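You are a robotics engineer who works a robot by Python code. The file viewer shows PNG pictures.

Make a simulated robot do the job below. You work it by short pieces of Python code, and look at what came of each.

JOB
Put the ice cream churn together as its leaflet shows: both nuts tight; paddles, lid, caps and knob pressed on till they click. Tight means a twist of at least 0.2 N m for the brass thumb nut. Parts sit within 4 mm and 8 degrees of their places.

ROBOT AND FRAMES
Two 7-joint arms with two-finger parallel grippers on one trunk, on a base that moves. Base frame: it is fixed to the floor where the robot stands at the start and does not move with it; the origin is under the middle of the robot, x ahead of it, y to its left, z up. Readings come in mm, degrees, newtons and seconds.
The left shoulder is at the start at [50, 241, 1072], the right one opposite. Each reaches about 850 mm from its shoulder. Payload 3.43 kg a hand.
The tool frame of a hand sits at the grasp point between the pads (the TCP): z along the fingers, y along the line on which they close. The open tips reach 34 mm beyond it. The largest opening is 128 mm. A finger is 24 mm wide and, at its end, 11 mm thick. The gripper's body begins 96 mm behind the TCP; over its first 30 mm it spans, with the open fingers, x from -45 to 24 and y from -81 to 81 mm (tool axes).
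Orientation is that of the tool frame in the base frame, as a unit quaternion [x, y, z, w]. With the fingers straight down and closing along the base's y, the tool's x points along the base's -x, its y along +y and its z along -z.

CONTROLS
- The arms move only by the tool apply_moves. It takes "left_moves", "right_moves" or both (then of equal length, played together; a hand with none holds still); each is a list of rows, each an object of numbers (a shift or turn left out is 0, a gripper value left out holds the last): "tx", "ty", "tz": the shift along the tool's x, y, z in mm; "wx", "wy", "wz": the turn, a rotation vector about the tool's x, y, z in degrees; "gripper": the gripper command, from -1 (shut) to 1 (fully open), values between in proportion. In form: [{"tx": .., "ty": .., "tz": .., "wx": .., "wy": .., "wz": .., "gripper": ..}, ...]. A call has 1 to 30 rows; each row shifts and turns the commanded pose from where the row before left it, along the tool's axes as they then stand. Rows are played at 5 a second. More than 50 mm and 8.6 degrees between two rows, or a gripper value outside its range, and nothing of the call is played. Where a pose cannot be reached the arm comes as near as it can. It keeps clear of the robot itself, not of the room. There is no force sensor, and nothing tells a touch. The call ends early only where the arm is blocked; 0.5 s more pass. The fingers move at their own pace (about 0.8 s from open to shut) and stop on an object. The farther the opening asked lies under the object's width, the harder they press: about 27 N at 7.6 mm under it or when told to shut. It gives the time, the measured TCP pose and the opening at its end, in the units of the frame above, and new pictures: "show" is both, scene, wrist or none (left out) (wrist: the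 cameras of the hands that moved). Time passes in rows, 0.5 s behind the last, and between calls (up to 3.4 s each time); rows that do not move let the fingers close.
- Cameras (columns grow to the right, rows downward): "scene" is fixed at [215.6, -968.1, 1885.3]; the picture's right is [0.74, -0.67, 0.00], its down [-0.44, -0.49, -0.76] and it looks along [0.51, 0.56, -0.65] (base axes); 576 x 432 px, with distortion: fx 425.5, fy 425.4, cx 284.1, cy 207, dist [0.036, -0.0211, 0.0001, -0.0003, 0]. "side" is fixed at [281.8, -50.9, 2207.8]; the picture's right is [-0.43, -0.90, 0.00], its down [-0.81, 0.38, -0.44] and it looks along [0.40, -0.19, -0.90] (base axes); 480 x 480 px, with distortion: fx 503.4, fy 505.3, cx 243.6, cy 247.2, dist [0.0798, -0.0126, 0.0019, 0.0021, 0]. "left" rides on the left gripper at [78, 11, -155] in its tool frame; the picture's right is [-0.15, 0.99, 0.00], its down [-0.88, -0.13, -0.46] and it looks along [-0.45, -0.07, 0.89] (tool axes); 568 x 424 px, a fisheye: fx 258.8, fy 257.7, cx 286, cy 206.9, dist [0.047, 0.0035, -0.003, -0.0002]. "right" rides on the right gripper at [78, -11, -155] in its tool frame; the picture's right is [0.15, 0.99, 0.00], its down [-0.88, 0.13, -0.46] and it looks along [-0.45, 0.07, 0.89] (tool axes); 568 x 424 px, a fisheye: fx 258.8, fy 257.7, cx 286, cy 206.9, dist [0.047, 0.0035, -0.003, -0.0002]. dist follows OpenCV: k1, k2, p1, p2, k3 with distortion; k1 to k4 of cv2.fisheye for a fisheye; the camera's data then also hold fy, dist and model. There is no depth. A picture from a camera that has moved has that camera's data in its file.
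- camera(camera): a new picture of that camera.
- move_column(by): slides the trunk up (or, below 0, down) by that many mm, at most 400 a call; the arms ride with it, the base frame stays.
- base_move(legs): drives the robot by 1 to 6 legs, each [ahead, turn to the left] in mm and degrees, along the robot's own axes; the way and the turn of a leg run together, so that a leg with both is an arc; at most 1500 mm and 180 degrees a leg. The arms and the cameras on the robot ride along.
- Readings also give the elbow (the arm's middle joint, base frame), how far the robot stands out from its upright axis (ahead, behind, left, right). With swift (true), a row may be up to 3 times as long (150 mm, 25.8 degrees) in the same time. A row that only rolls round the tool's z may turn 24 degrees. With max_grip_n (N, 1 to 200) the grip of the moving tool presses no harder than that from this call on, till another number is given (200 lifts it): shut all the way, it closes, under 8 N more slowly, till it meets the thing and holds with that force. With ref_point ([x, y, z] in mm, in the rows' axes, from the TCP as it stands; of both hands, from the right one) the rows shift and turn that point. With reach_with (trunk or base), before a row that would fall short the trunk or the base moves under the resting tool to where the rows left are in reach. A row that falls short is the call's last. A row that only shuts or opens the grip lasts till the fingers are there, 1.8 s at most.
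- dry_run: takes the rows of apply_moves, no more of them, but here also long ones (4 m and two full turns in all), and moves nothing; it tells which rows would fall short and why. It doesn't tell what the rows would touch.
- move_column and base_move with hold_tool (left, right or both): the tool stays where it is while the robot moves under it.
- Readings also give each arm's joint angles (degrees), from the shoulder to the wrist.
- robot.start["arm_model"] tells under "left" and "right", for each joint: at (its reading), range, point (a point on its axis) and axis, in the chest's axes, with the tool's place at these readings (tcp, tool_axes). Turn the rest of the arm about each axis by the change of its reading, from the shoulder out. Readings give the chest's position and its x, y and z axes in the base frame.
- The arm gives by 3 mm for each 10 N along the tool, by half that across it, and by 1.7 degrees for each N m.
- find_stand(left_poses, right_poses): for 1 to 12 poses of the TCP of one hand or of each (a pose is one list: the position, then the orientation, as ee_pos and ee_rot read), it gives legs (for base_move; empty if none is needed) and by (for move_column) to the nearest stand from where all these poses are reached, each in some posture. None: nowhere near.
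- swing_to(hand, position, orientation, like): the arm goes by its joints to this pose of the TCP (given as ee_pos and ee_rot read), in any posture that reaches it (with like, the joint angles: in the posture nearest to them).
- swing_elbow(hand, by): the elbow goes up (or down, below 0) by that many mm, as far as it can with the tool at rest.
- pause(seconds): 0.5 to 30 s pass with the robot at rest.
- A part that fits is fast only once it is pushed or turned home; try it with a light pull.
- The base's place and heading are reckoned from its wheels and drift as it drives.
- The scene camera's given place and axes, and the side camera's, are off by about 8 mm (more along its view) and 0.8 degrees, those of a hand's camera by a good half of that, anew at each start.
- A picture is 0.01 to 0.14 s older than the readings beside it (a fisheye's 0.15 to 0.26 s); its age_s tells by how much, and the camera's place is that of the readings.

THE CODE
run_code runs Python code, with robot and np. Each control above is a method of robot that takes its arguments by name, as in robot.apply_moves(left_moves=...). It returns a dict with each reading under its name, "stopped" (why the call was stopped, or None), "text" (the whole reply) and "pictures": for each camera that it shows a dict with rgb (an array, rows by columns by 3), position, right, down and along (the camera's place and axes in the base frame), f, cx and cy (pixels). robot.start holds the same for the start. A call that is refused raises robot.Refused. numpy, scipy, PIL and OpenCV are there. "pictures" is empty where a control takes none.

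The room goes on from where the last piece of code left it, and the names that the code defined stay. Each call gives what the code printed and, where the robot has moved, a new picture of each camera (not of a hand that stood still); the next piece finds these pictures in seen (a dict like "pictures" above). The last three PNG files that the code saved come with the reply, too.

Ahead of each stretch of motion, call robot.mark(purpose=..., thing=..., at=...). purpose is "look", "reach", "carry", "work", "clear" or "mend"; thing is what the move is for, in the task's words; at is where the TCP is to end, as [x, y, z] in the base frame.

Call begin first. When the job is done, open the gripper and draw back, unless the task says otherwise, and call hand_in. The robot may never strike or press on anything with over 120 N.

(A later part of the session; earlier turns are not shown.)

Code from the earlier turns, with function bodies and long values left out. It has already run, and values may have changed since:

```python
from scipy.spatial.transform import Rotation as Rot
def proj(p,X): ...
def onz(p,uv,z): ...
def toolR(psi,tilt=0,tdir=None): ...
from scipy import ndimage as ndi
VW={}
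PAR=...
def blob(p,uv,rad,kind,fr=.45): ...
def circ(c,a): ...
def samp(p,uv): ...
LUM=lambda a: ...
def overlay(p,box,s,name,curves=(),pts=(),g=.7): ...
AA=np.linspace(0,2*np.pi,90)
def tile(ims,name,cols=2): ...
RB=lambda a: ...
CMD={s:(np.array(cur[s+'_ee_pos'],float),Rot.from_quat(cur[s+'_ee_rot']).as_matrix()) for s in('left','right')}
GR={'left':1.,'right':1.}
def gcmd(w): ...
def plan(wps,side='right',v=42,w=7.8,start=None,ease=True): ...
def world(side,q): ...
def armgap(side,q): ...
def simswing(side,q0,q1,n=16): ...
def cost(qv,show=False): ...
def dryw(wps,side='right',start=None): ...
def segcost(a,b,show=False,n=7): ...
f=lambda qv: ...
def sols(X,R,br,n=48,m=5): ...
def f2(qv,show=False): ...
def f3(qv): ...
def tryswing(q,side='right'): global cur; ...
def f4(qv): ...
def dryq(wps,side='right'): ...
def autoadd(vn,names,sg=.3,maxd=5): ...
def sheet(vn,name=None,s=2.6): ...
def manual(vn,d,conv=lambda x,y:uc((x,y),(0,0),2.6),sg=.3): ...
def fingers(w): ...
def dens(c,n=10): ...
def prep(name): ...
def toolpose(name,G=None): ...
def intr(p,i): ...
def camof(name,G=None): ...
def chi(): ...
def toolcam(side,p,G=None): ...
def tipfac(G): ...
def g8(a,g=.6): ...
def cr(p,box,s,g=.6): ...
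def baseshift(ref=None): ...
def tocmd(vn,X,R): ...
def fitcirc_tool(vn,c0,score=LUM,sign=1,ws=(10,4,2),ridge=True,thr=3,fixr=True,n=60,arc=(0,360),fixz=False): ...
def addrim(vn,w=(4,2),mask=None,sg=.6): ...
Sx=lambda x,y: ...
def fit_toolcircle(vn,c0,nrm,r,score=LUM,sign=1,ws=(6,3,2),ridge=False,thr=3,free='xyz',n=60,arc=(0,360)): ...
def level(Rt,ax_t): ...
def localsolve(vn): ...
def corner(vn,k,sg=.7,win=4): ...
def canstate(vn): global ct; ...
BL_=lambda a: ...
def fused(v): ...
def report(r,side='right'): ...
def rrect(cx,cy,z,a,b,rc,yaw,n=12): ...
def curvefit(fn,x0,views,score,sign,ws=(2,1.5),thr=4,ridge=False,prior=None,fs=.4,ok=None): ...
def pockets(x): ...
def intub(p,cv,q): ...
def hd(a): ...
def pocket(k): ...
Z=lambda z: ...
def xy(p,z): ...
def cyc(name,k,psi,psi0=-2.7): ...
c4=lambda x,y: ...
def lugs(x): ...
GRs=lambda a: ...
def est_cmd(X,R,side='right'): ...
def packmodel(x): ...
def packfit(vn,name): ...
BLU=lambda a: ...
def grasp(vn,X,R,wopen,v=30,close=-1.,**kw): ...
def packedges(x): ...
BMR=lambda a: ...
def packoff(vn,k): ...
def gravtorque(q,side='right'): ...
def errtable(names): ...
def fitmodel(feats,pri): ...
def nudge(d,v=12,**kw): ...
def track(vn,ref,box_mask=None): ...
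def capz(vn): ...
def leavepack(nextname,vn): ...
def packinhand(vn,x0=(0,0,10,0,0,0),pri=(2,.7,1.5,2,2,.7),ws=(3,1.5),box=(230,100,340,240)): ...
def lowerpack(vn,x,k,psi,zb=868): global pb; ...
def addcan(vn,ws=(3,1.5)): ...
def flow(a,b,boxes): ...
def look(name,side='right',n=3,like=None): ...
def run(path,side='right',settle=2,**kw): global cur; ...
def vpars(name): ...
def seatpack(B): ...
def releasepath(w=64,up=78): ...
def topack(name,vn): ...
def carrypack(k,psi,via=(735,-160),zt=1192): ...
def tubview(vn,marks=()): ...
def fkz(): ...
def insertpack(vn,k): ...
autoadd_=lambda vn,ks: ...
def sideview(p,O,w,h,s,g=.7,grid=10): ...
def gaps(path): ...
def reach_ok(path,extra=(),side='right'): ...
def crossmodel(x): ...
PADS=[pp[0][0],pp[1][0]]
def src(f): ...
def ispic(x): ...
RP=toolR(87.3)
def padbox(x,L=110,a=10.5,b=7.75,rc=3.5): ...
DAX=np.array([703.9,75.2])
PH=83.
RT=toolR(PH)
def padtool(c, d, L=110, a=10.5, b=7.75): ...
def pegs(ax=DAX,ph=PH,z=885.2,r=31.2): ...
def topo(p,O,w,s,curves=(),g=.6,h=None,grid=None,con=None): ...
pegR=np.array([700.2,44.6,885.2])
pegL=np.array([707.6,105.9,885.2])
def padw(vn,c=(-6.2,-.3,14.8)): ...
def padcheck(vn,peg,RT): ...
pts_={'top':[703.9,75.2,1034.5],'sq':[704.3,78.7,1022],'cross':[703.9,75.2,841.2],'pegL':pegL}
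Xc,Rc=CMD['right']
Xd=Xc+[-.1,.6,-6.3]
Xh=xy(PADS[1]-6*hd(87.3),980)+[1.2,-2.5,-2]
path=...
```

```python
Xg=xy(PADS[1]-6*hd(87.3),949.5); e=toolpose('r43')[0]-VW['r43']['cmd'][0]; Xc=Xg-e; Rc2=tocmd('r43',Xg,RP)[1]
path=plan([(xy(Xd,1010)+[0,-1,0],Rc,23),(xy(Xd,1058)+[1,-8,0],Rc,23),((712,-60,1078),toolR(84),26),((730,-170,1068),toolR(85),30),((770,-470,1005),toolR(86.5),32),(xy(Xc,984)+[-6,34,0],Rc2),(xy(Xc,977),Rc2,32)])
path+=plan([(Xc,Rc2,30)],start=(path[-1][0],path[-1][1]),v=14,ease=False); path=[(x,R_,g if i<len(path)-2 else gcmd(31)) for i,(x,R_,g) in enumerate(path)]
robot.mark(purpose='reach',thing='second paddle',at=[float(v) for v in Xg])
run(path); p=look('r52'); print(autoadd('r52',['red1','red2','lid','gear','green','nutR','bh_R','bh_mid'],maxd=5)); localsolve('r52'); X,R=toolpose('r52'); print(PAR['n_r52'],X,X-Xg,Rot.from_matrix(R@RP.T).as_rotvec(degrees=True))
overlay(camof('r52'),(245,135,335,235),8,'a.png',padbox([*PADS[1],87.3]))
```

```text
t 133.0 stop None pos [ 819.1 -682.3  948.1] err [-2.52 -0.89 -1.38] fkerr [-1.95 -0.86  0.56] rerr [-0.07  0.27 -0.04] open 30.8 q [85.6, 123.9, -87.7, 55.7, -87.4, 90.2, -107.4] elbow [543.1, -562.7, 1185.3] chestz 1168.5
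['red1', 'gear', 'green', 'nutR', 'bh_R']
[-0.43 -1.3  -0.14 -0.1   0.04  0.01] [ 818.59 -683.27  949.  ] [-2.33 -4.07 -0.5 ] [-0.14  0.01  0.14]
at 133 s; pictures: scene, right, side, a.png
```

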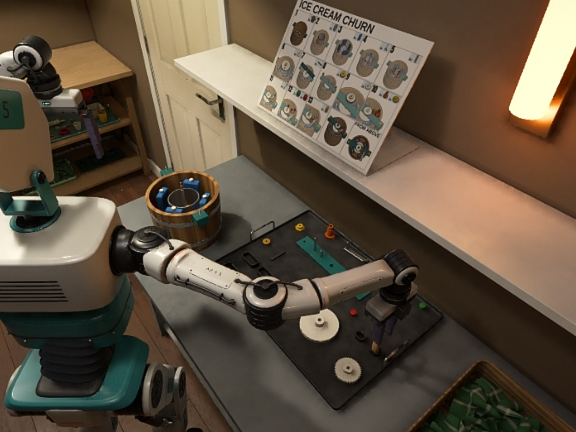

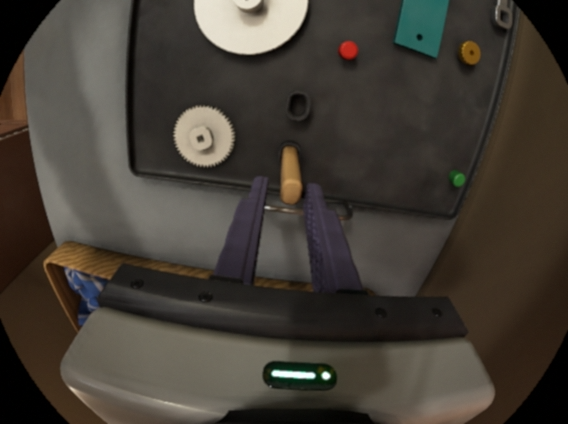

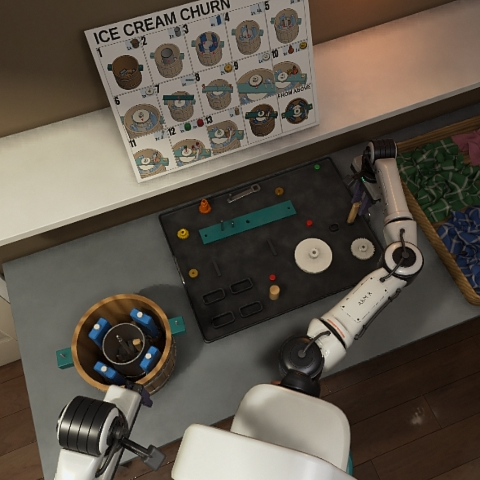

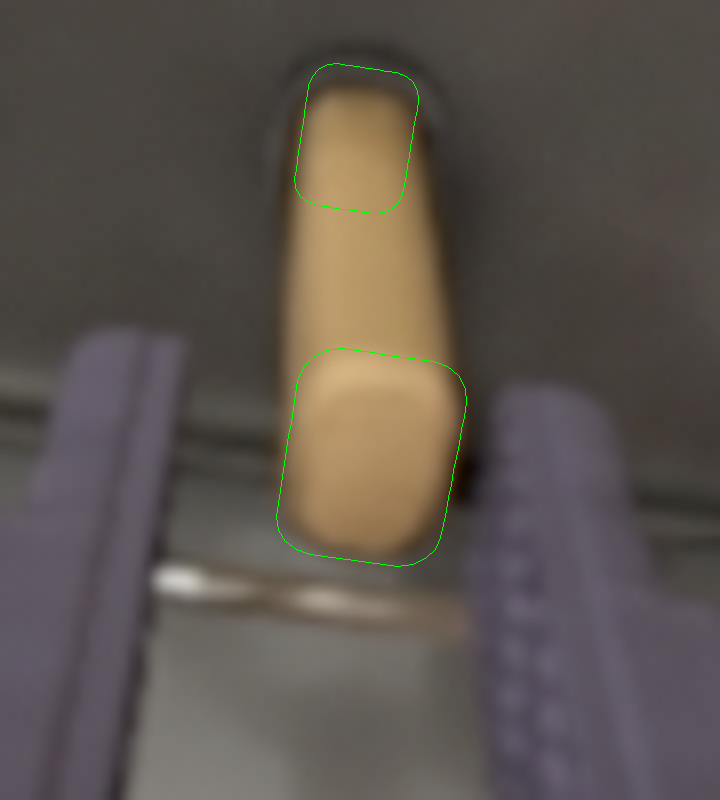

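```python
PADS[1]=np.array([820.9,-673.8,934.]); Xg=xy(PADS[1]-5.7*hd(87.3),949.5)
X,R=toolpose('r52'); d=Xg-X; d[2]=0
nudge(d); p=look('r53'); autoadd('r53',['red1','gear','green','nutR','bh_R'],maxd=5); localsolve('r53'); X,R=toolpose('r53'); print(X-Xg)
if abs(X[0]-Xg[0])<1.2 and abs(X[1]-Xg[1])<2:
    Xc,Rc=CMD['right']; r=run([(Xc,Rc,-1.)],settle=0); look('r54'); autoadd('r54',['red1','gear','green','nutR','bh_R'],maxd=5); localsolve('r54')
    X,R=toolpose('r54'); pt2=R.T@(PADS[1]-X); print(pt2)
    overlay(toolcam('right',VW['r54']['p']),(260,135,320,220),10,'a.png',padtool(pt2,(0,0)))
```

```text
t 133.6 stop None pos [ 822.8 -678.4  948.2] err [-0.87 -0.76 -1.28] fkerr [ 0.04 -0.4   0.74] rerr [0.02 0.34 0.12] open 30.8 q [85.5, 123.5, -87.6, 56.0, -87.3, 90.1, -106.7] elbow [546.1, -558.1, 1182.9] chestz 1168.5
[ 1.63  0.15 -0.71]
at 134 s; pictures: scene, right, side
```

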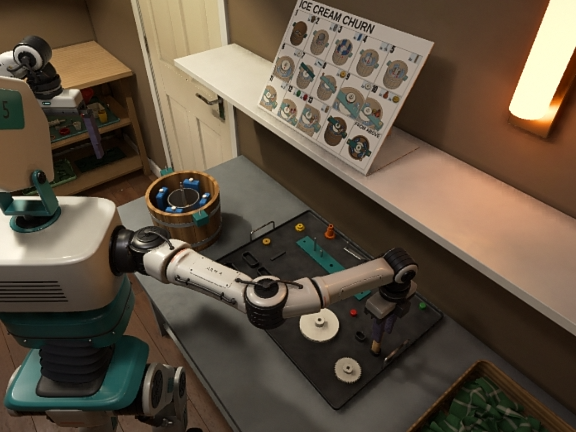

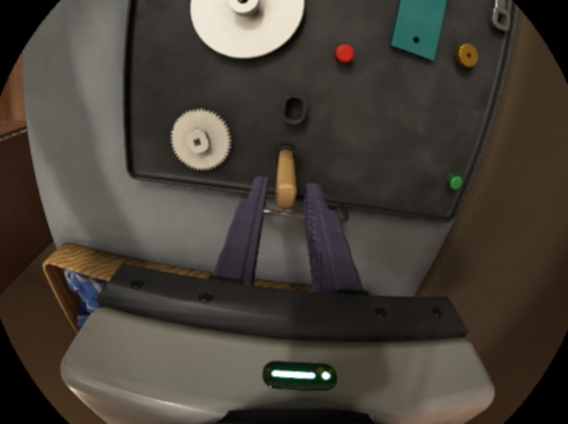

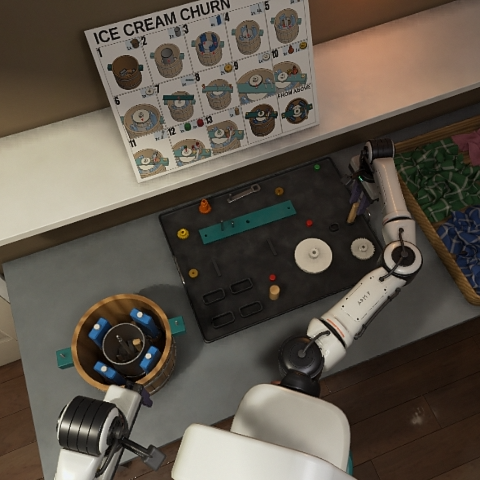

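```python
Xc,Rc=CMD['right']; Xc=Xc+[-1.,0,0]
r=run([(Xc,Rc,GR['right']),(Xc,Rc,-1.)],settle=0); look('r54'); autoadd('r54',['red1','gear','green','nutR','bh_R'],maxd=5); localsolve('r54')
X,R=toolpose('r54'); pt2=R.T@(PADS[1]-X); print(pt2)
pegL=np.array([707.9,106.7,885.2])
Xt=xy(pegL-5.7*hd(PH),1112)
carry=plan([(Xc+[0,0,22],Rc),(Xc+[-8,8,37],Rc),((775,-570,1008),toolR(87)),((745,-340,1040),toolR(86)),((738,-175,1060),toolR(85)),((724,-135,1150),toolR(84)),((720,-60,1172),toolR(83.5)),((717,70,1176),RT),(xy(Xt,1155)+[1,3,0],RT),(Xt,RT)])
carry=[(Xc+[0,0,10],Rc,-1.)]+[(x,R_,-1.) for x,R_,g in carry]
gaps(carry); ok=reach_ok(carry,[(xy(Xt,965),RT)])
if ok and 10<r['right_gripper_width']<18:
    robot.mark(purpose='carry',thing='second paddle',at=[float(v) for v in xy(Xt,967)])
    run(carry); p=tubview('r55'); print(PAR['n_r55'],toolpose('r55')[0])
    ims=[overlay(toolcam('right',VW[vn]['p']),(265,135,305,220),12,None,padtool(pt2,(0,0))) for vn in ['r54','r55']]
    ims.append(overlay(p,(270,125,310,210),12,None,pegs(),g=.55)); tile(ims,'a.png',3)
```

```text
t 134.5 stop None pos [ 820.8 -678.8  947.4] err [-1.87 -1.16 -2.08] fkerr [-0.7  -0.59  0.41] rerr [0.02 0.34 0.12] open 13.8 q [85.5, 123.8, -87.7, 56.4, -87.3, 90.1, -106.6] elbow [544.5, -560.6, 1180.6] chestz 1168.5
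[ 5.37 -0.48 14.7 ]
rows 25 shelf/wall gaps: hand 56 wrist 12
every row is in reach
t 140.6 stop None pos [ 706.4  101.7 1109.1] err [-0.81  0.66 -2.9 ] fkerr [-0.22  0.7  -2.43] rerr [-0.01 -0.16 -0.29] open 13.8 q [121.2, 33.6, -105.1, 83.2, -65.0, 96.1, 13.0] elbow [719.1, -194.9, 1304.9] chestz 1170.0
[ 0.12  0.91 -0.26  0.08  0.06 -0.01] [ 706.8   102.77 1109.38]
at 141 s; pictures: scene, right, side, a.png
```

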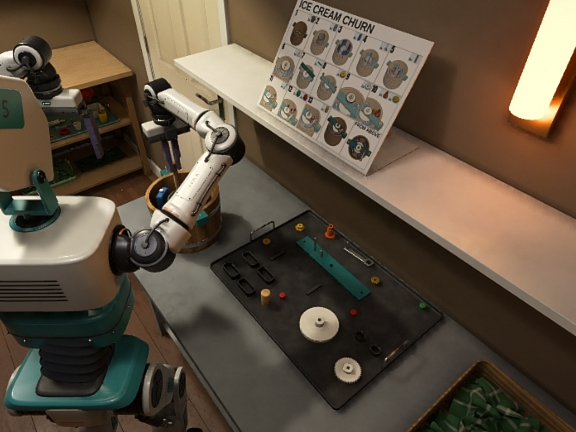

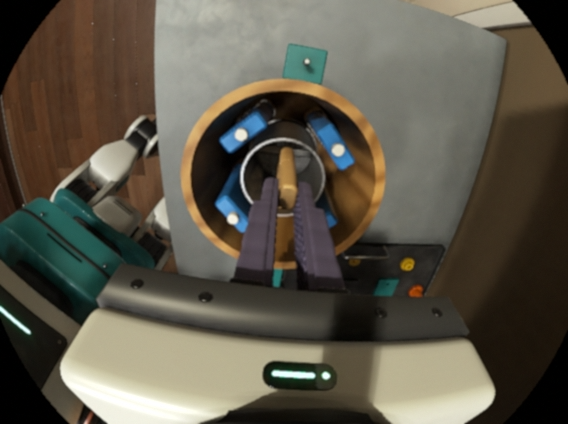

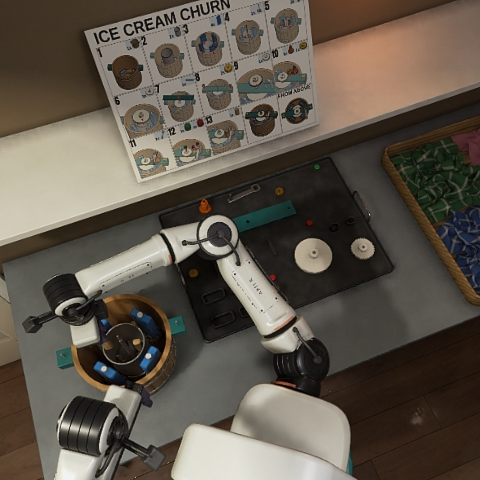

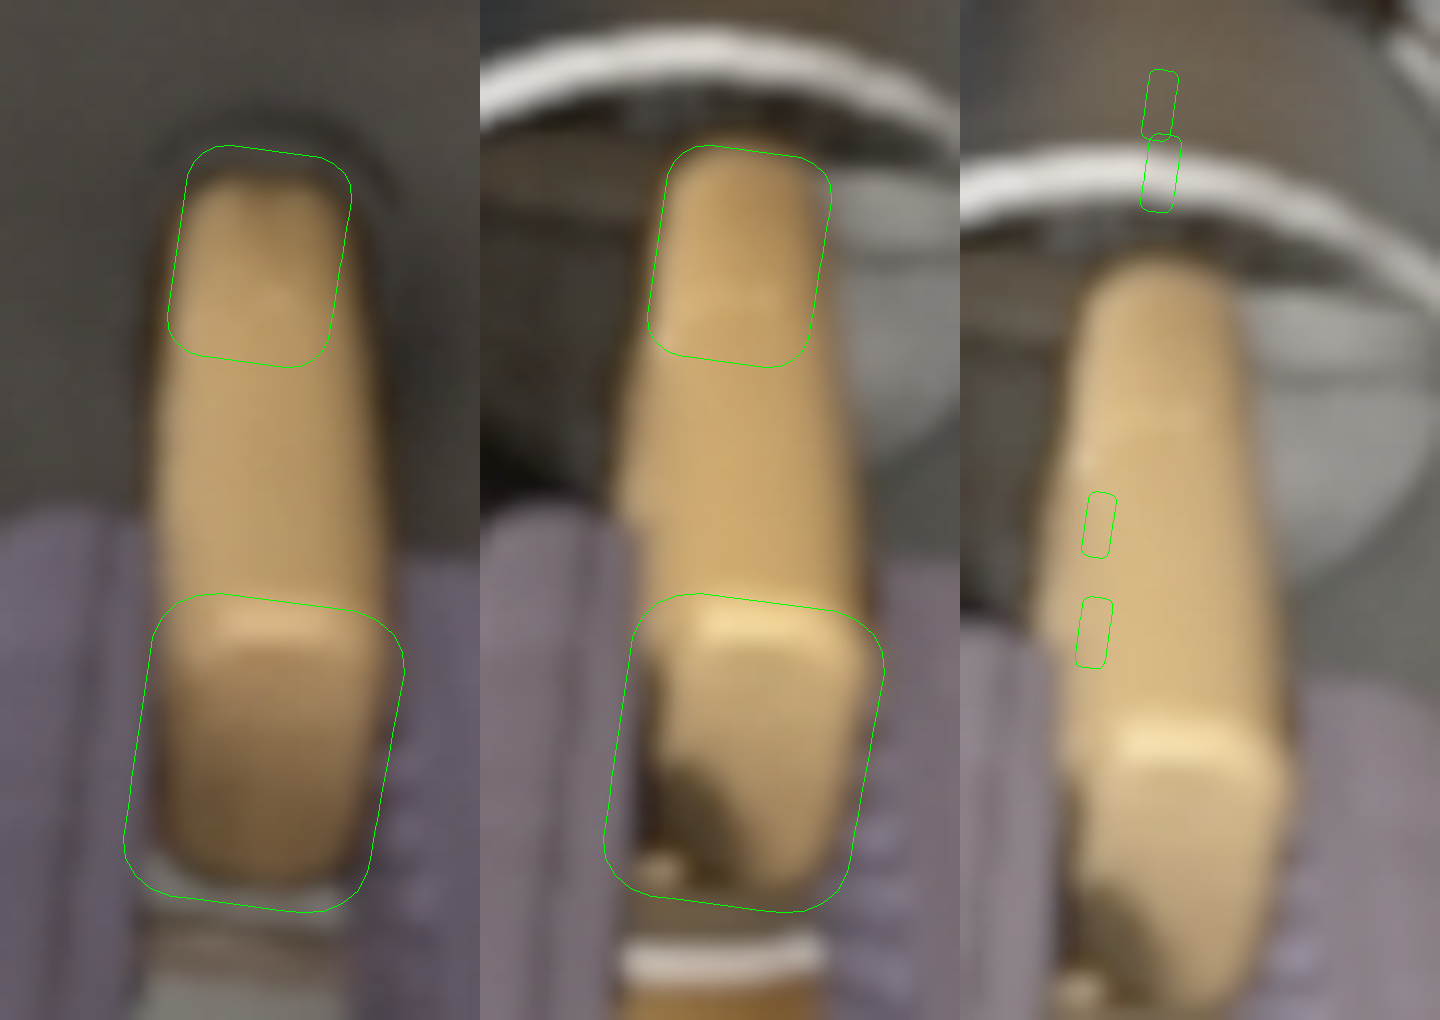

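```python
def padedge(vn,c):
    q=toolcam('right',VW[vn]['p']); out=[]
    xs=np.arange(-4,4.01,.1)
    P_=np.c_[c[0]+10.5+xs,np.full(len(xs),c[1]),np.full(len(xs),125.)]
    v=np.mean([RB(samp(q,proj(q,P_+[0,dy,0]))) for dy in (-2,0,2)],0); g=-np.gradient(ndi.gaussian_filter1d(v,4)); out.append(c[0]+xs[g.argmax()])
    for z in (115,100,80):
        e=[]
        for s in (1,-1):
            P_=np.c_[np.full(len(xs),c[0]+6.),c[1]+s*(7.5+xs),np.full(len(xs),z)]
            v=np.mean([RB(samp(q,proj(q,P_+[0,0,dz]))) for dz in (-4,0,4)],0); g=-np.gradient(ndi.gaussian_filter1d(v,4)); e.append(c[1]+s*(7.5+xs[g.argmax()]))
        out.append((round((e[0]+e[1])/2,2),round(e[0]-e[1],1)))
    return out
print(padedge('r45',(-6.2,-.3)),padedge('r55',(5.4,-.3)))
def prof(vn,c):
    q=toolcam('right',VW[vn]['p']); xs=np.arange(-14,14.01,.1); P_=np.c_[c[0]+xs,np.full(len(xs),c[1]+2),np.full(len(xs),14.8)]
    v=LUM(samp(q,proj(q,P_))); g=np.gradient(ndi.gaussian_filter1d(v,4)); return [(round(c[0]+xs[i],1),round(g[i],2)) for i in range(1,len(xs)-1) if abs(g[i])>.4 and abs(g[i])>=abs(g[i-1]) and abs(g[i])>=abs(g[i+1])]
for vn,c in [('r44',(-6.2,-.3)),('r45',(-6.2,-.3)),('r54',(5.4,-.3)),('r55',(5.4,-.3))]: print(vn,prof(vn,c))
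# left peg top in the views after release
for vn in ['r46','r47','r48','r49','r51']:
    p=camof(vn); uv=blob(p,proj(p,pegL),3.5,'lum'); print(vn,onz(p,uv,885.2))
```

```text
[np.float64(-5.799999999999996), (np.float64(-0.85), np.float64(14.1)), (np.float64(-0.65), np.float64(14.9)), (np.float64(-0.75), np.float64(14.5))] [np.float64(5.300000000000004), (np.float64(-1.25), np.float64(13.9)), (np.float64(-1.35), np.float64(14.5)), (np.float64(-1.3), np.float64(14.8))]
r44 [(np.float64(-14.2), np.float64(0.76)), (np.float64(2.3), np.float64(0.69)), (np.float64(5.5), np.float64(0.56))]
r45 [(np.float64(-15.2), np.float64(0.41)), (np.float64(-8.1), np.float64(-0.52)), (np.float64(-1.8), np.float64(0.82)), (np.float64(2.3), np.float64(1.05))]
r54 [(np.float64(-7.8), np.float64(-0.8)), (np.float64(-6.1), np.float64(1.45)), (np.float64(-4.1), np.float64(-1.34)), (np.float64(-2.3), np.float64(0.49)), (np.float64(3.5), np.float64(0.44)), (np.float64(8.0), np.float64(0.85)), (np.float64(13.3), np.float64(2.0)), (np.float64(16.3), np.float64(-1.61))]
r55 [(np.float64(-7.8), np.float64(-4.78)), (np.float64(-2.9), np.float64(1.03)), (np.float64(1.0), np.float64(0.85)), (np.float64(3.2), np.float64(0.42)), (np.float64(5.2), np.float64(0.4)), (np.float64(8.1), np.float64(0.56)), (np.float64(13.3), np.float64(1.96)), (np.float64(16.2), np.float64(-2.28))]
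r46 [707.18 105.62 885.2 ]
r47 [707.66 106.84 885.2 ]
r48 [707.37 107.26 885.2 ]
r49 [707.33 106.37 885.2 ]
r51 [707.89 107.15 885.2 ]
at 141 s; pictures: none, as the robot has not moved
```

```python
pb=np.array([5.1,-1.0,125.]); pegL=np.array([707.7,106.8,885.2])
Xt=pegL+[0,0,4]-RT@pb; Xc,Rc=tocmd('r55',Xt,RT); print(Xt,Xc)
Xc+=[.2,1.0,-.6]
run(plan([(xy(Xc,1075),Rc),(Xc,Rc)],v=26))
def padcheck(vn,peg,RT,box=(245,120,335,290)):
    p=tubview(vn); X,R=toolpose(vn); print('fkz',round(fkz(),1),'bottom-peg',X+R@pb-peg,Rot.from_matrix(R@RT.T).as_rotvec(degrees=True),PAR['n_'+vn])
    overlay(p,box,5,'a.png',[],g=.55)
padcheck('r56',pegL,RT)
```

```text
[ 708.07  101.62 1014.2 ] [ 708.48   99.88 1016.82]
t 142.1 stop None pos [ 706.9   99.  1012.8] err [-1.78 -1.88 -3.42] fkerr [-1.45 -0.79 -2.79] rerr [ 0.06 -0.05  0.14] open 13.8 q [113.5, 36.5, -109.3, 91.1, -71.4, 85.2, 15.6] elbow [734.0, -198.1, 1268.0] chestz 1170.4
fkz -2.8 bottom-peg [-1.27 -0.51  3.68] [0.05 0.05 0.32] [ 0.16  1.16  0.31  0.05  0.1  -0.02]
at 142 s; pictures: scene, right, side, a.png
```

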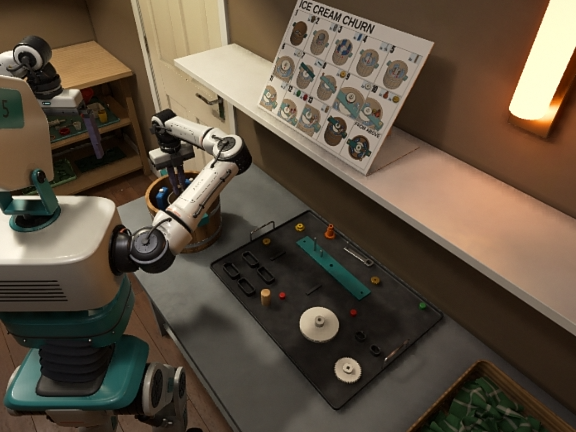

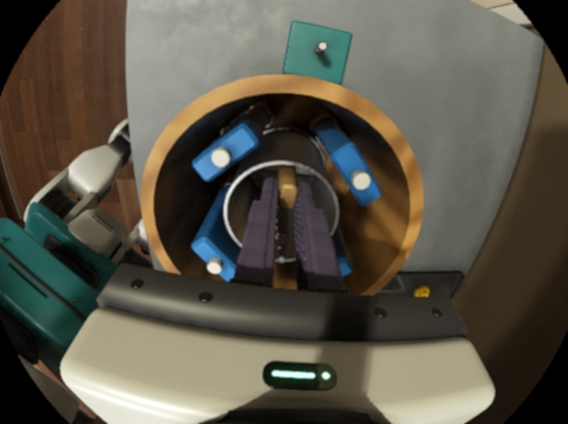

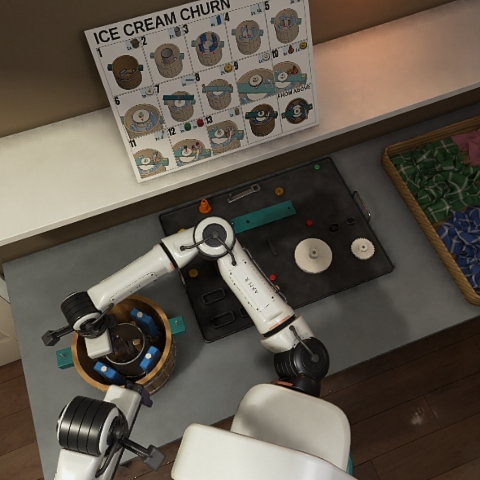

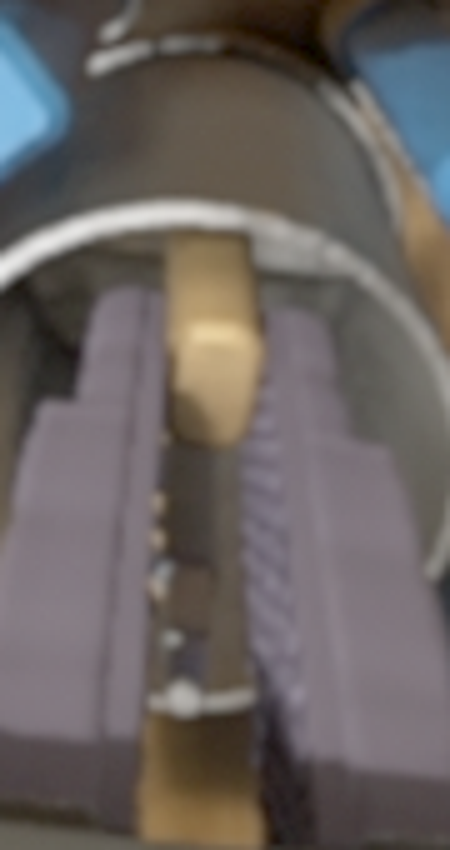

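```python
robot.mark(purpose='work',thing='second paddle onto its peg',at=[708.,101.6,967.])
Xc,Rc=CMD['right']
run([(Xc+[1.1,.3,-d],Rc,-1.) for d in (1.5,8,16)])
padcheck('r57',pegL,RT)
if fkz()<-.8:
    Xc,Rc=CMD['right']; X,R=toolpose('r57'); dz=(X+R@pb-pegL)[2]+43.4
    run([(Xc+[0,0,-d],Rc,-1.) for d in (10,20,dz-3,dz+1,dz+5,dz+9)])
    padcheck('r58',pegL,RT)
```

```text
t 143.2 stop None pos [708.6 100.8 998.5] err [-1.18 -0.38 -1.72] fkerr [-1.02 -0.45 -2.22] rerr [0.15 0.03 0.14] open 13.8 q [111.9, 36.6, -109.8, 91.3, -72.6, 83.7, 15.6] elbow [736.1, -197.7, 1259.1] chestz 1170.4
fkz -2.2 bottom-peg [  0.5    0.59 -11.73] [0.09 0.16 0.18] [ 0.44  1.15  0.24  0.07  0.09 -0.15]
t 144.9 stop None pos [707.4 100.9 966.9] err [-2.38 -0.28  7.35] fkerr [-0.16  1.1   6.7 ] rerr [ 0.06 -0.05 -0.03] open 13.8 q [109.6, 36.3, -112.2, 91.9, -74.5, 79.6, 16.2] elbow [736.2, -194.4, 1251.8] chestz 1170.3
fkz 6.7 bottom-peg [  0.11   0.64 -43.77] [ 0.08 -0.01  0.19] [-0.39  0.51 -0.54  0.03  0.01 -0.04]
at 145 s; pictures: scene, right, side, a.png
```

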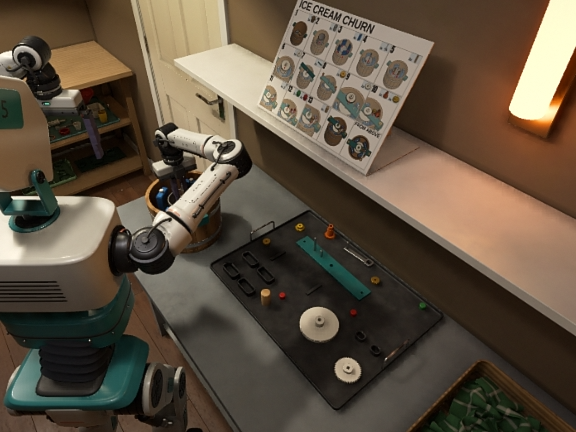

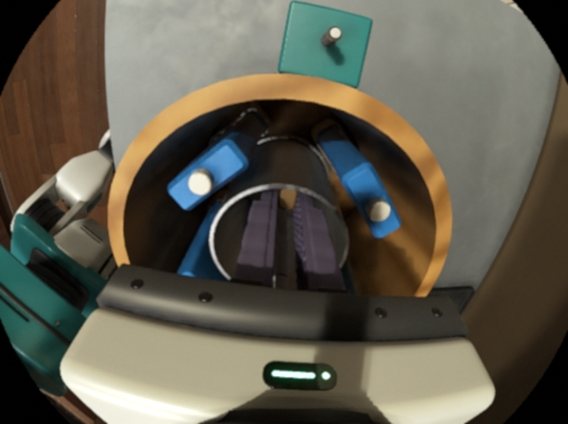

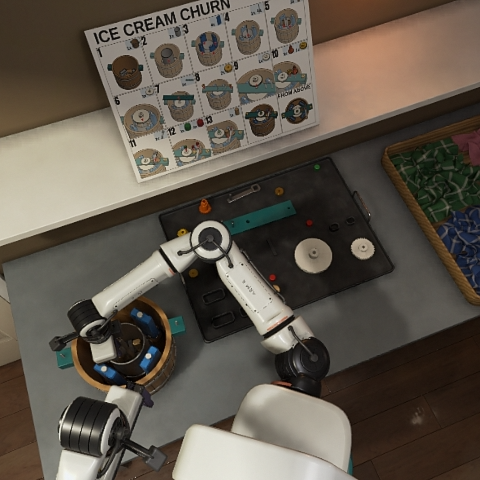

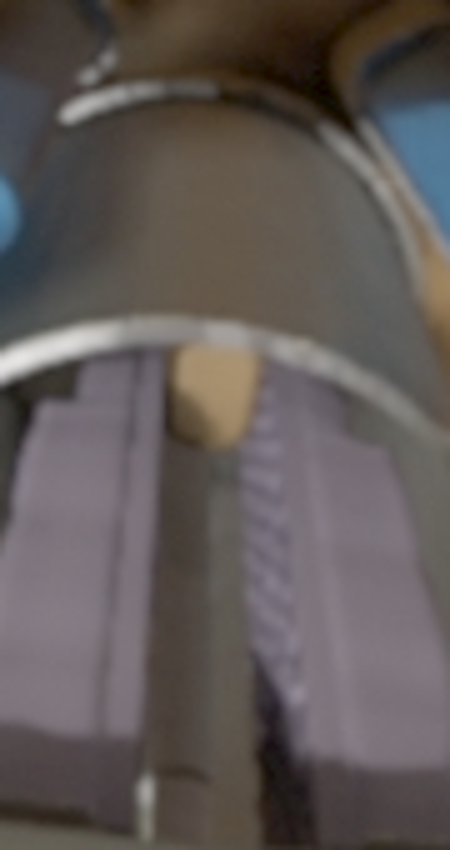

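```python
robot.mark(purpose='work',thing='light pull on second paddle',at=[708.,101.6,971.])
Xc,Rc=CMD['right']
run([(Xc+[0,.3,d],Rc,-1.) for d in (8,14.5)])
padcheck('r59',pegL,RT)
X=np.array([704.4,80,1003.]); print(proj(camof('r58'),X),proj(camof('r59'),X)-proj(camof('r58'),X))
tile([overlay(camof(v),(260,180,310,295),8,None,[],g=.45) for v in ('r58','r59')],'a.png')
```

```text
t 145.9 stop None pos [708.1 101.6 972.7] err [-1.68  0.12 -1.35] fkerr [-0.63 -1.32 -2.76] rerr [ 0.15  0.03 -0.03] open 13.8 q [110.1, 36.7, -111.9, 92.3, -74.2, 80.2, 16.2] elbow [737.1, -196.9, 1254.5] chestz 1170.3
fkz -2.8 bottom-peg [  0.34  -0.05 -40.19] [0.11 0.1  0.26] [ 0.25  0.65 -1.69  0.03 -0.01  0.  ]
[279.12 272.25] [-0.77 -4.68]
at 146 s; pictures: scene, right, side, a.png
```

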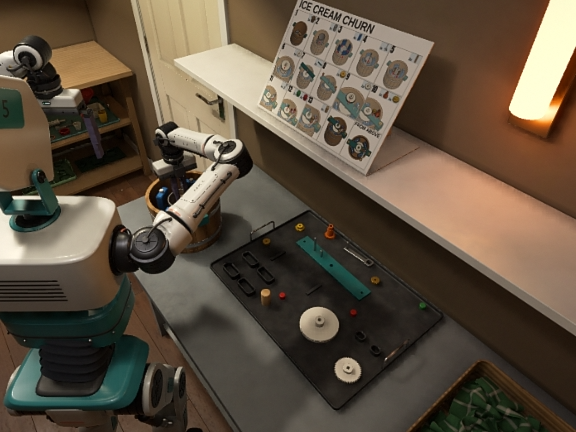

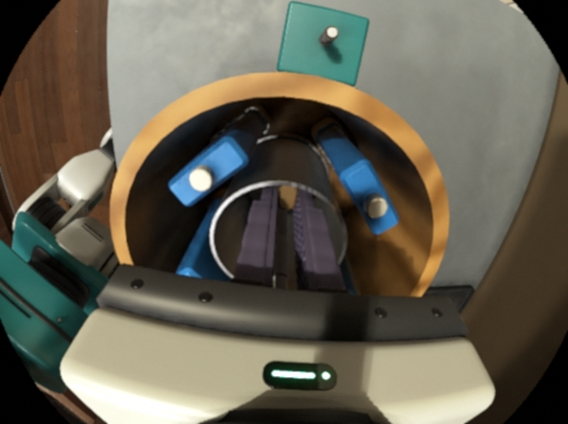

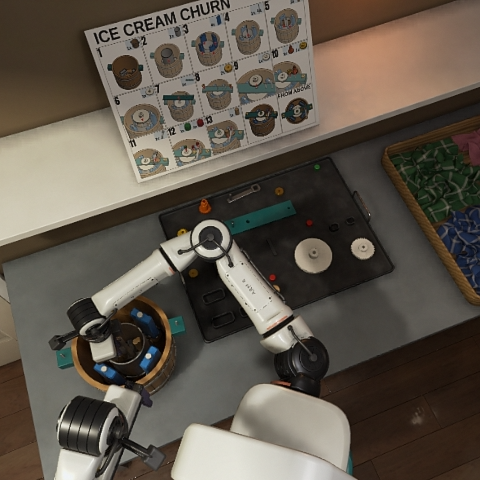

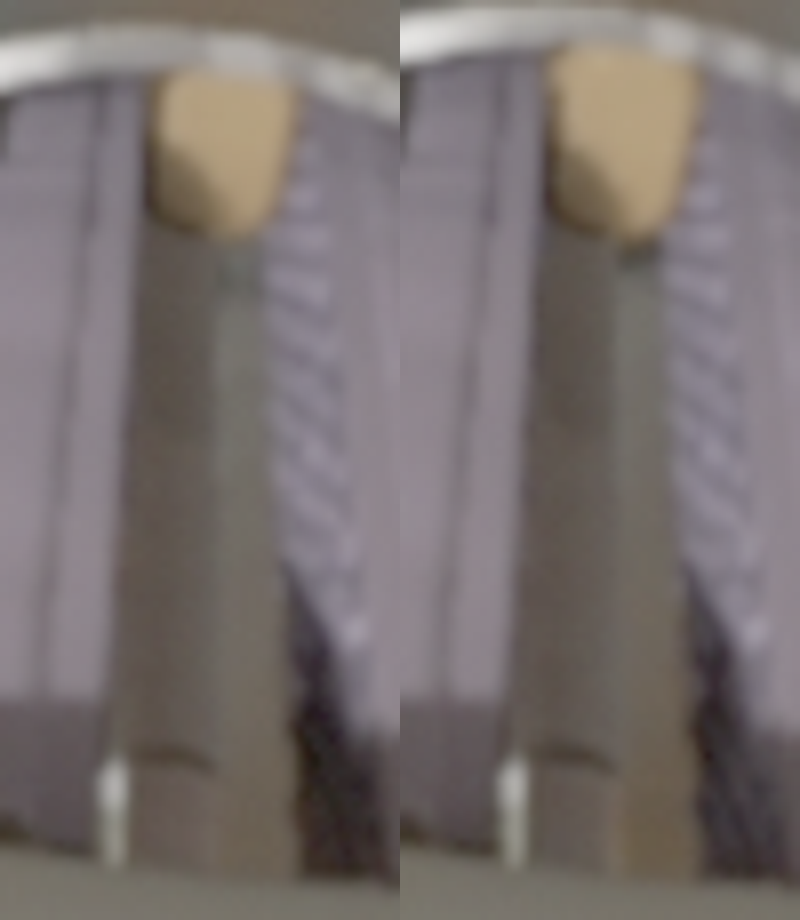

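```python
LID=PAR['lid'].copy(); vs=['r42','r43','r52','r53']
for v in ['r6','r7','r8','r9','r36','r37']:
    print(v,np.round(camof(v)['position']),np.round(proj(camof(v),LID)))
def lidm(x): return [circ([x[0],x[1],x[2],x[3]],np.linspace(0,2*np.pi,73))]
x,data,m=curvefit(lidm,[LID[0],LID[1],838,56],['r42','r43','scene42','side42'],LUM,0,ws=(4,2)); print(x,m)
ims=[]
for v in ['r42','r52','scene42','side42']:
    p=camof(v); u=proj(p,LID-[0,0,15]); k=70*p['f']/np.linalg.norm(p['position']-LID)
    ims.append(overlay(p,(u[0]-k,u[1]-k*.9,u[0]+k,u[1]+k*.9),330/k,None,lidm(x)+lidm([*LID,13.5])+lidm([*LID[:2],824,x[3]]),g=1.2))
tile(ims,'a.png')
```

```text
r6 [ 881. -603. 1183.] [253. 274.]
r7 [ 952. -610. 1168.] [283. 327.]
r8 [1012. -640. 1121.] [286. 384.]
r9 [1006. -642. 1119.] [283. 384.]
r36 [ 938. -280. 1127.] [429. 245.]
r37 [ 759.  142. 1320.] [432. 288.]
[ 765.92 -514.28  834.95   56.53] 0.12109114827160888
at 146 s; pictures: a.png
```

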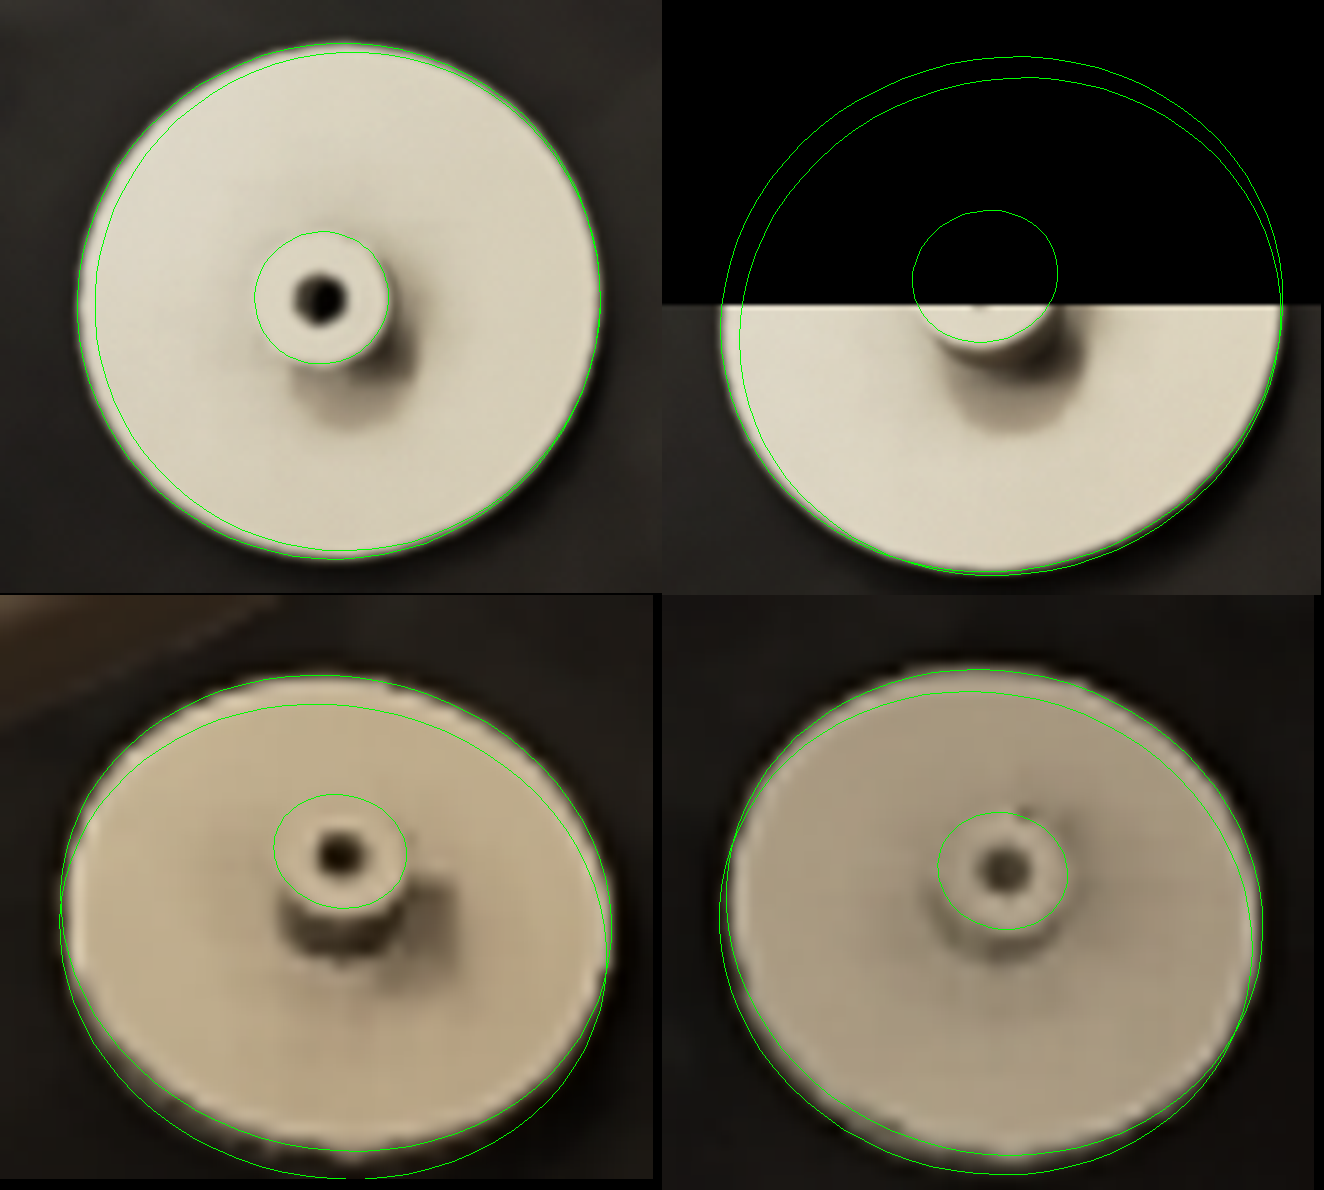

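```python
Xc,Rc=CMD['right']
robot.mark(purpose='clear',thing='second paddle',at=[714.,-12.,1086.])
Xd=Xc+[0,.3,-6.0]
path=[(Xd,Rc,-1.),(Xd,Rc,-1.),(Xd,Rc,gcmd(23))]
GR['right']=gcmd(23)
path+=plan([(xy(Xd,1010)+[0,.5,0],Rc,23),(xy(Xd,1068)+[0,0,0],Rc,23),((708,70,1090),Rc,28),((713,-10,1086),toolR(84),44)],start=(Xd,Rc))
GR['right']=-1.
for x,R_,g in path: print(np.round(x),round((g+1)*64))
run(path); p=tubview('r60'); print(PAR['n_r60'],p['position'])
tile([topo(p,np.r_[DAX,951],120,6,[rrect(*q[:2],951,10.5,7.5,3.5,83) for q in (pegL,pegR)]),topo(p,np.r_[DAX,1034.5],30,24,[circ([*DAX,1034.5,3],AA),circ([*DAX,1003,5],AA)],grid=2,g=1)],'a.png')
```

```text
[710. 102. 968.] 0
[710. 102. 968.] 0
[710. 102. 968.] 23
[710. 102. 990.] 23
[ 710.  102. 1027.] 23
[ 710.  102. 1063.] 23
[ 708.   79. 1088.] 27
[ 709.   43. 1090.] 34
[ 711.    6. 1088.] 41
[ 713.  -10. 1086.] 44
t 148.8 stop None pos [ 712.1  -11.6 1086. ] err [-0.9 -1.6  0. ] fkerr [-0.18 -0.93  2.71] rerr [ 0.15 -0.17 -0.32] open 43.5 q [126.0, 55.0, -106.8, 106.3, -67.2, 96.9, 14.3] elbow [734.8, -308.2, 1282.0] chestz 1170.5
[ 0.09  1.44 -0.11  0.12 -0.03  0.05] [ 708.34   77.33 1246.72]
at 149 s; pictures: scene, right, side, a.png
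```

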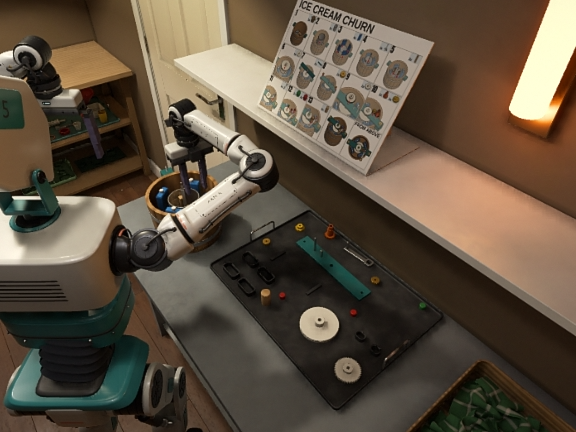

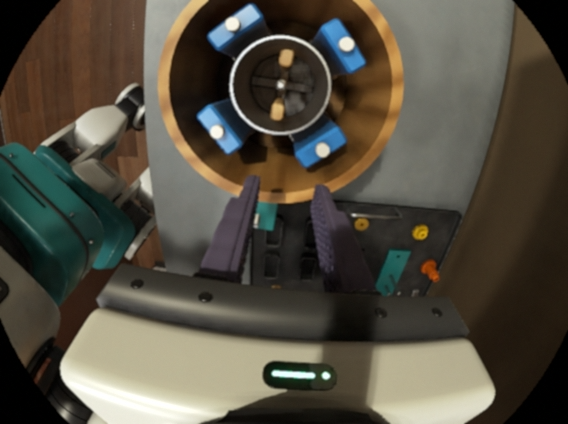

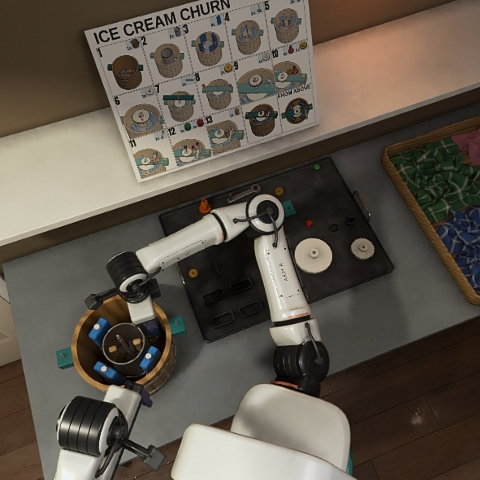

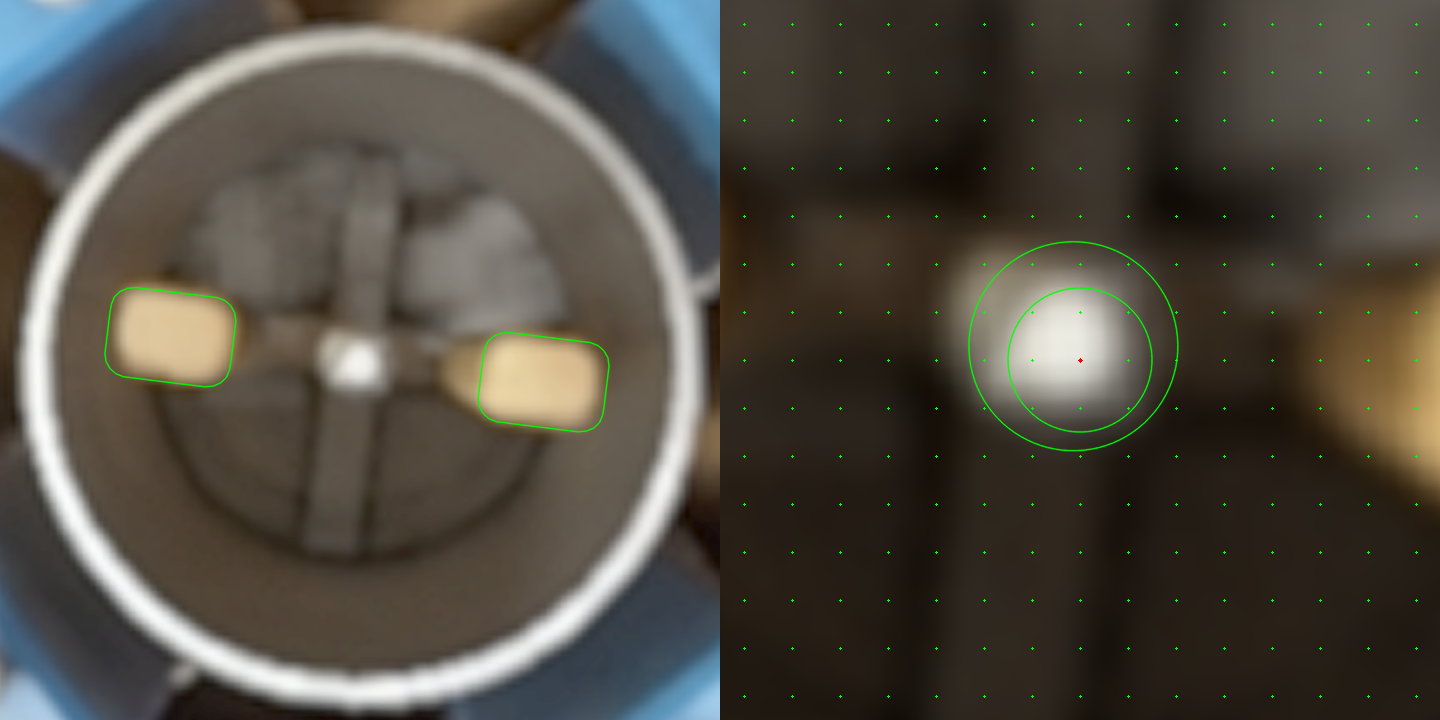

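```python
SHAFT=np.array([704.6,75.9,1034.5]); LID=np.array([766.0,-514.2,852.3]); RL=toolR(85)
Xg=xy(LID,872.5); Xc=Xg+[1.,-1.,0]
path=plan([((726,-130,1070),toolR(84.5)),((752,-380,985),RL,46),(xy(Xc,915)+[-1,12,0],RL,46),(xy(Xc,892),RL),(Xc,RL,44)])
gaps(path)
if reach_ok(path):
    robot.mark(purpose='reach',thing='lid',at=[float(v) for v in Xg])
    run(path); p=look('r61'); print(autoadd('r61',['red1','red2','gear','green','nutR','bh_R','bh_mid','lid'],maxd=5)); localsolve('r61'); X,R=toolpose('r61'); print(PAR['n_r61'],X,X-Xg,Rot.from_matrix(R@RL.T).as_rotvec(degrees=True))
    overlay(p,(184,100,384,280),5,'a.png',lidm([*LID[:2],835,56.3])+lidm([*LID,13.5])+lidm([*LID,5.5]),g=1.2)
```

```text
rows 15 shelf/wall gaps: hand 80 wrist 64
every row is in reach
t 152.4 stop None pos [ 764.8 -514.5  872.2] err [-2.2  0.7 -0.3] fkerr [-2.04  0.5  -0.39] rerr [ 0.01  0.16 -0.27] open 44.5 q [94.6, 137.2, -101.8, 103.7, -95.4, 82.5, -69.3] elbow [472.8, -574.1, 1148.7] chestz 1170.7
['red1', 'nutR', 'bh_R', 'bh_mid', 'lid']
[ 0.54 -1.04 -0.46 -0.06  0.15  0.12] [ 765.   -515.67  872.25] [-1.   -1.47 -0.25] [-0.08  0.27 -0.1 ]
at 152 s; pictures: scene, right, side, a.png
```

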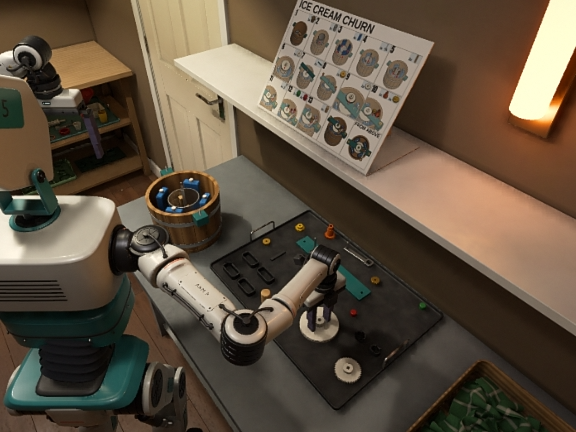

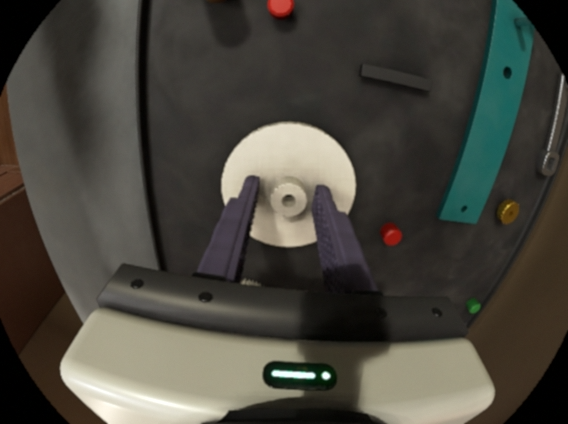

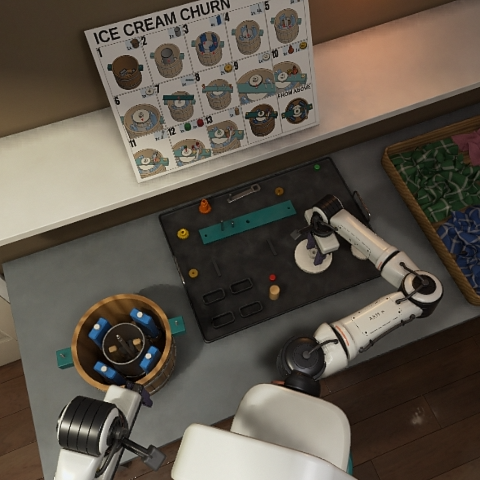

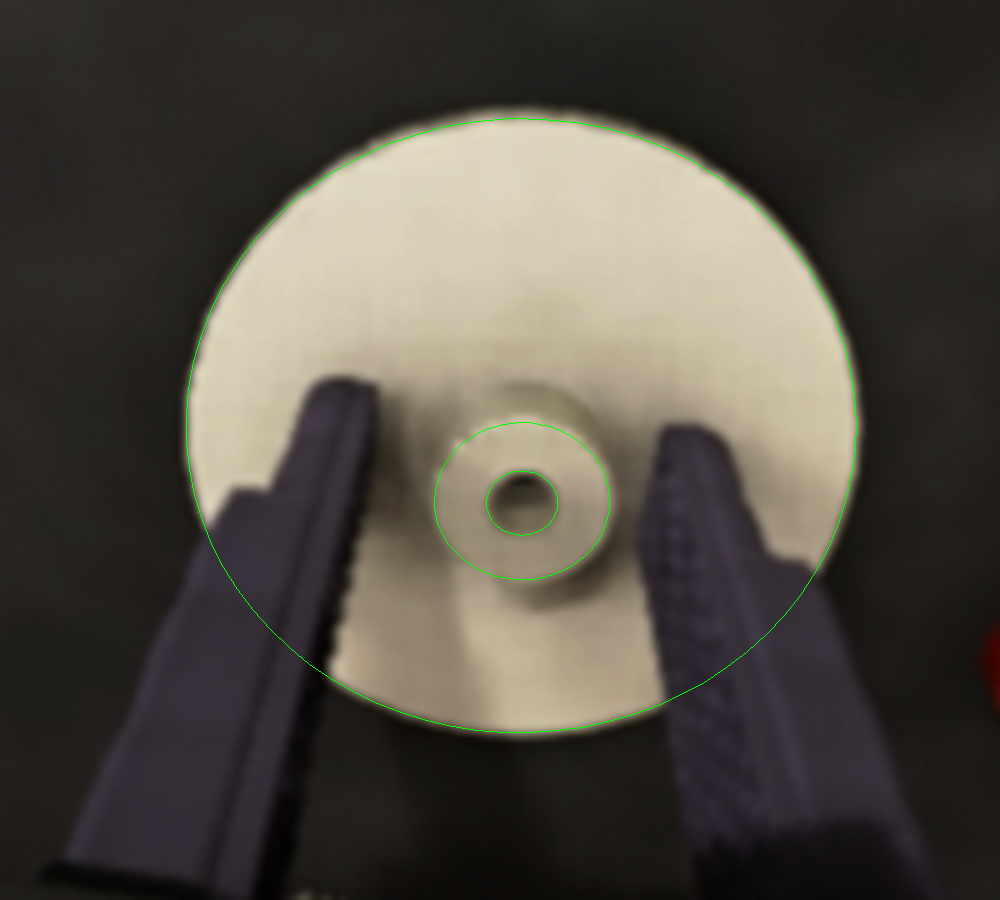

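```python
def okf(p,cv,q): return LUM(samp(p,q+(proj(p,cv.mean(0))-q)/np.linalg.norm(proj(p,cv.mean(0))-q,axis=1)[:,None]*3))>110
for vs in (['r42','r43','r61'],['r61']):
    x,data,m=curvefit(lidm,[LID[0],LID[1],836,56.5],vs,LUM,0,ws=(3,2),ok=okf,prior=[9,9,9,9 if len(vs)>1 else .3]); print(x,m)
for r0 in (5.5,14):
    x,data,m=curvefit(lidm,[*LID,r0],['r42','r43','r61'],LUM,0,ws=(1.5,1.2),thr=2); print(x,m)
```

```text
[ 766.26 -514.3   836.6    56.19] 0.1175949077162644
[ 766.59 -514.97  835.11   56.5 ] 0.1863932397566665
[ 766.37 -514.2   854.86    5.06] 0.13034500200633686
[ 766.44 -514.17  853.77   13.79] 0.20199098704481377
at 152 s; pictures: none, as the robot has not moved
```

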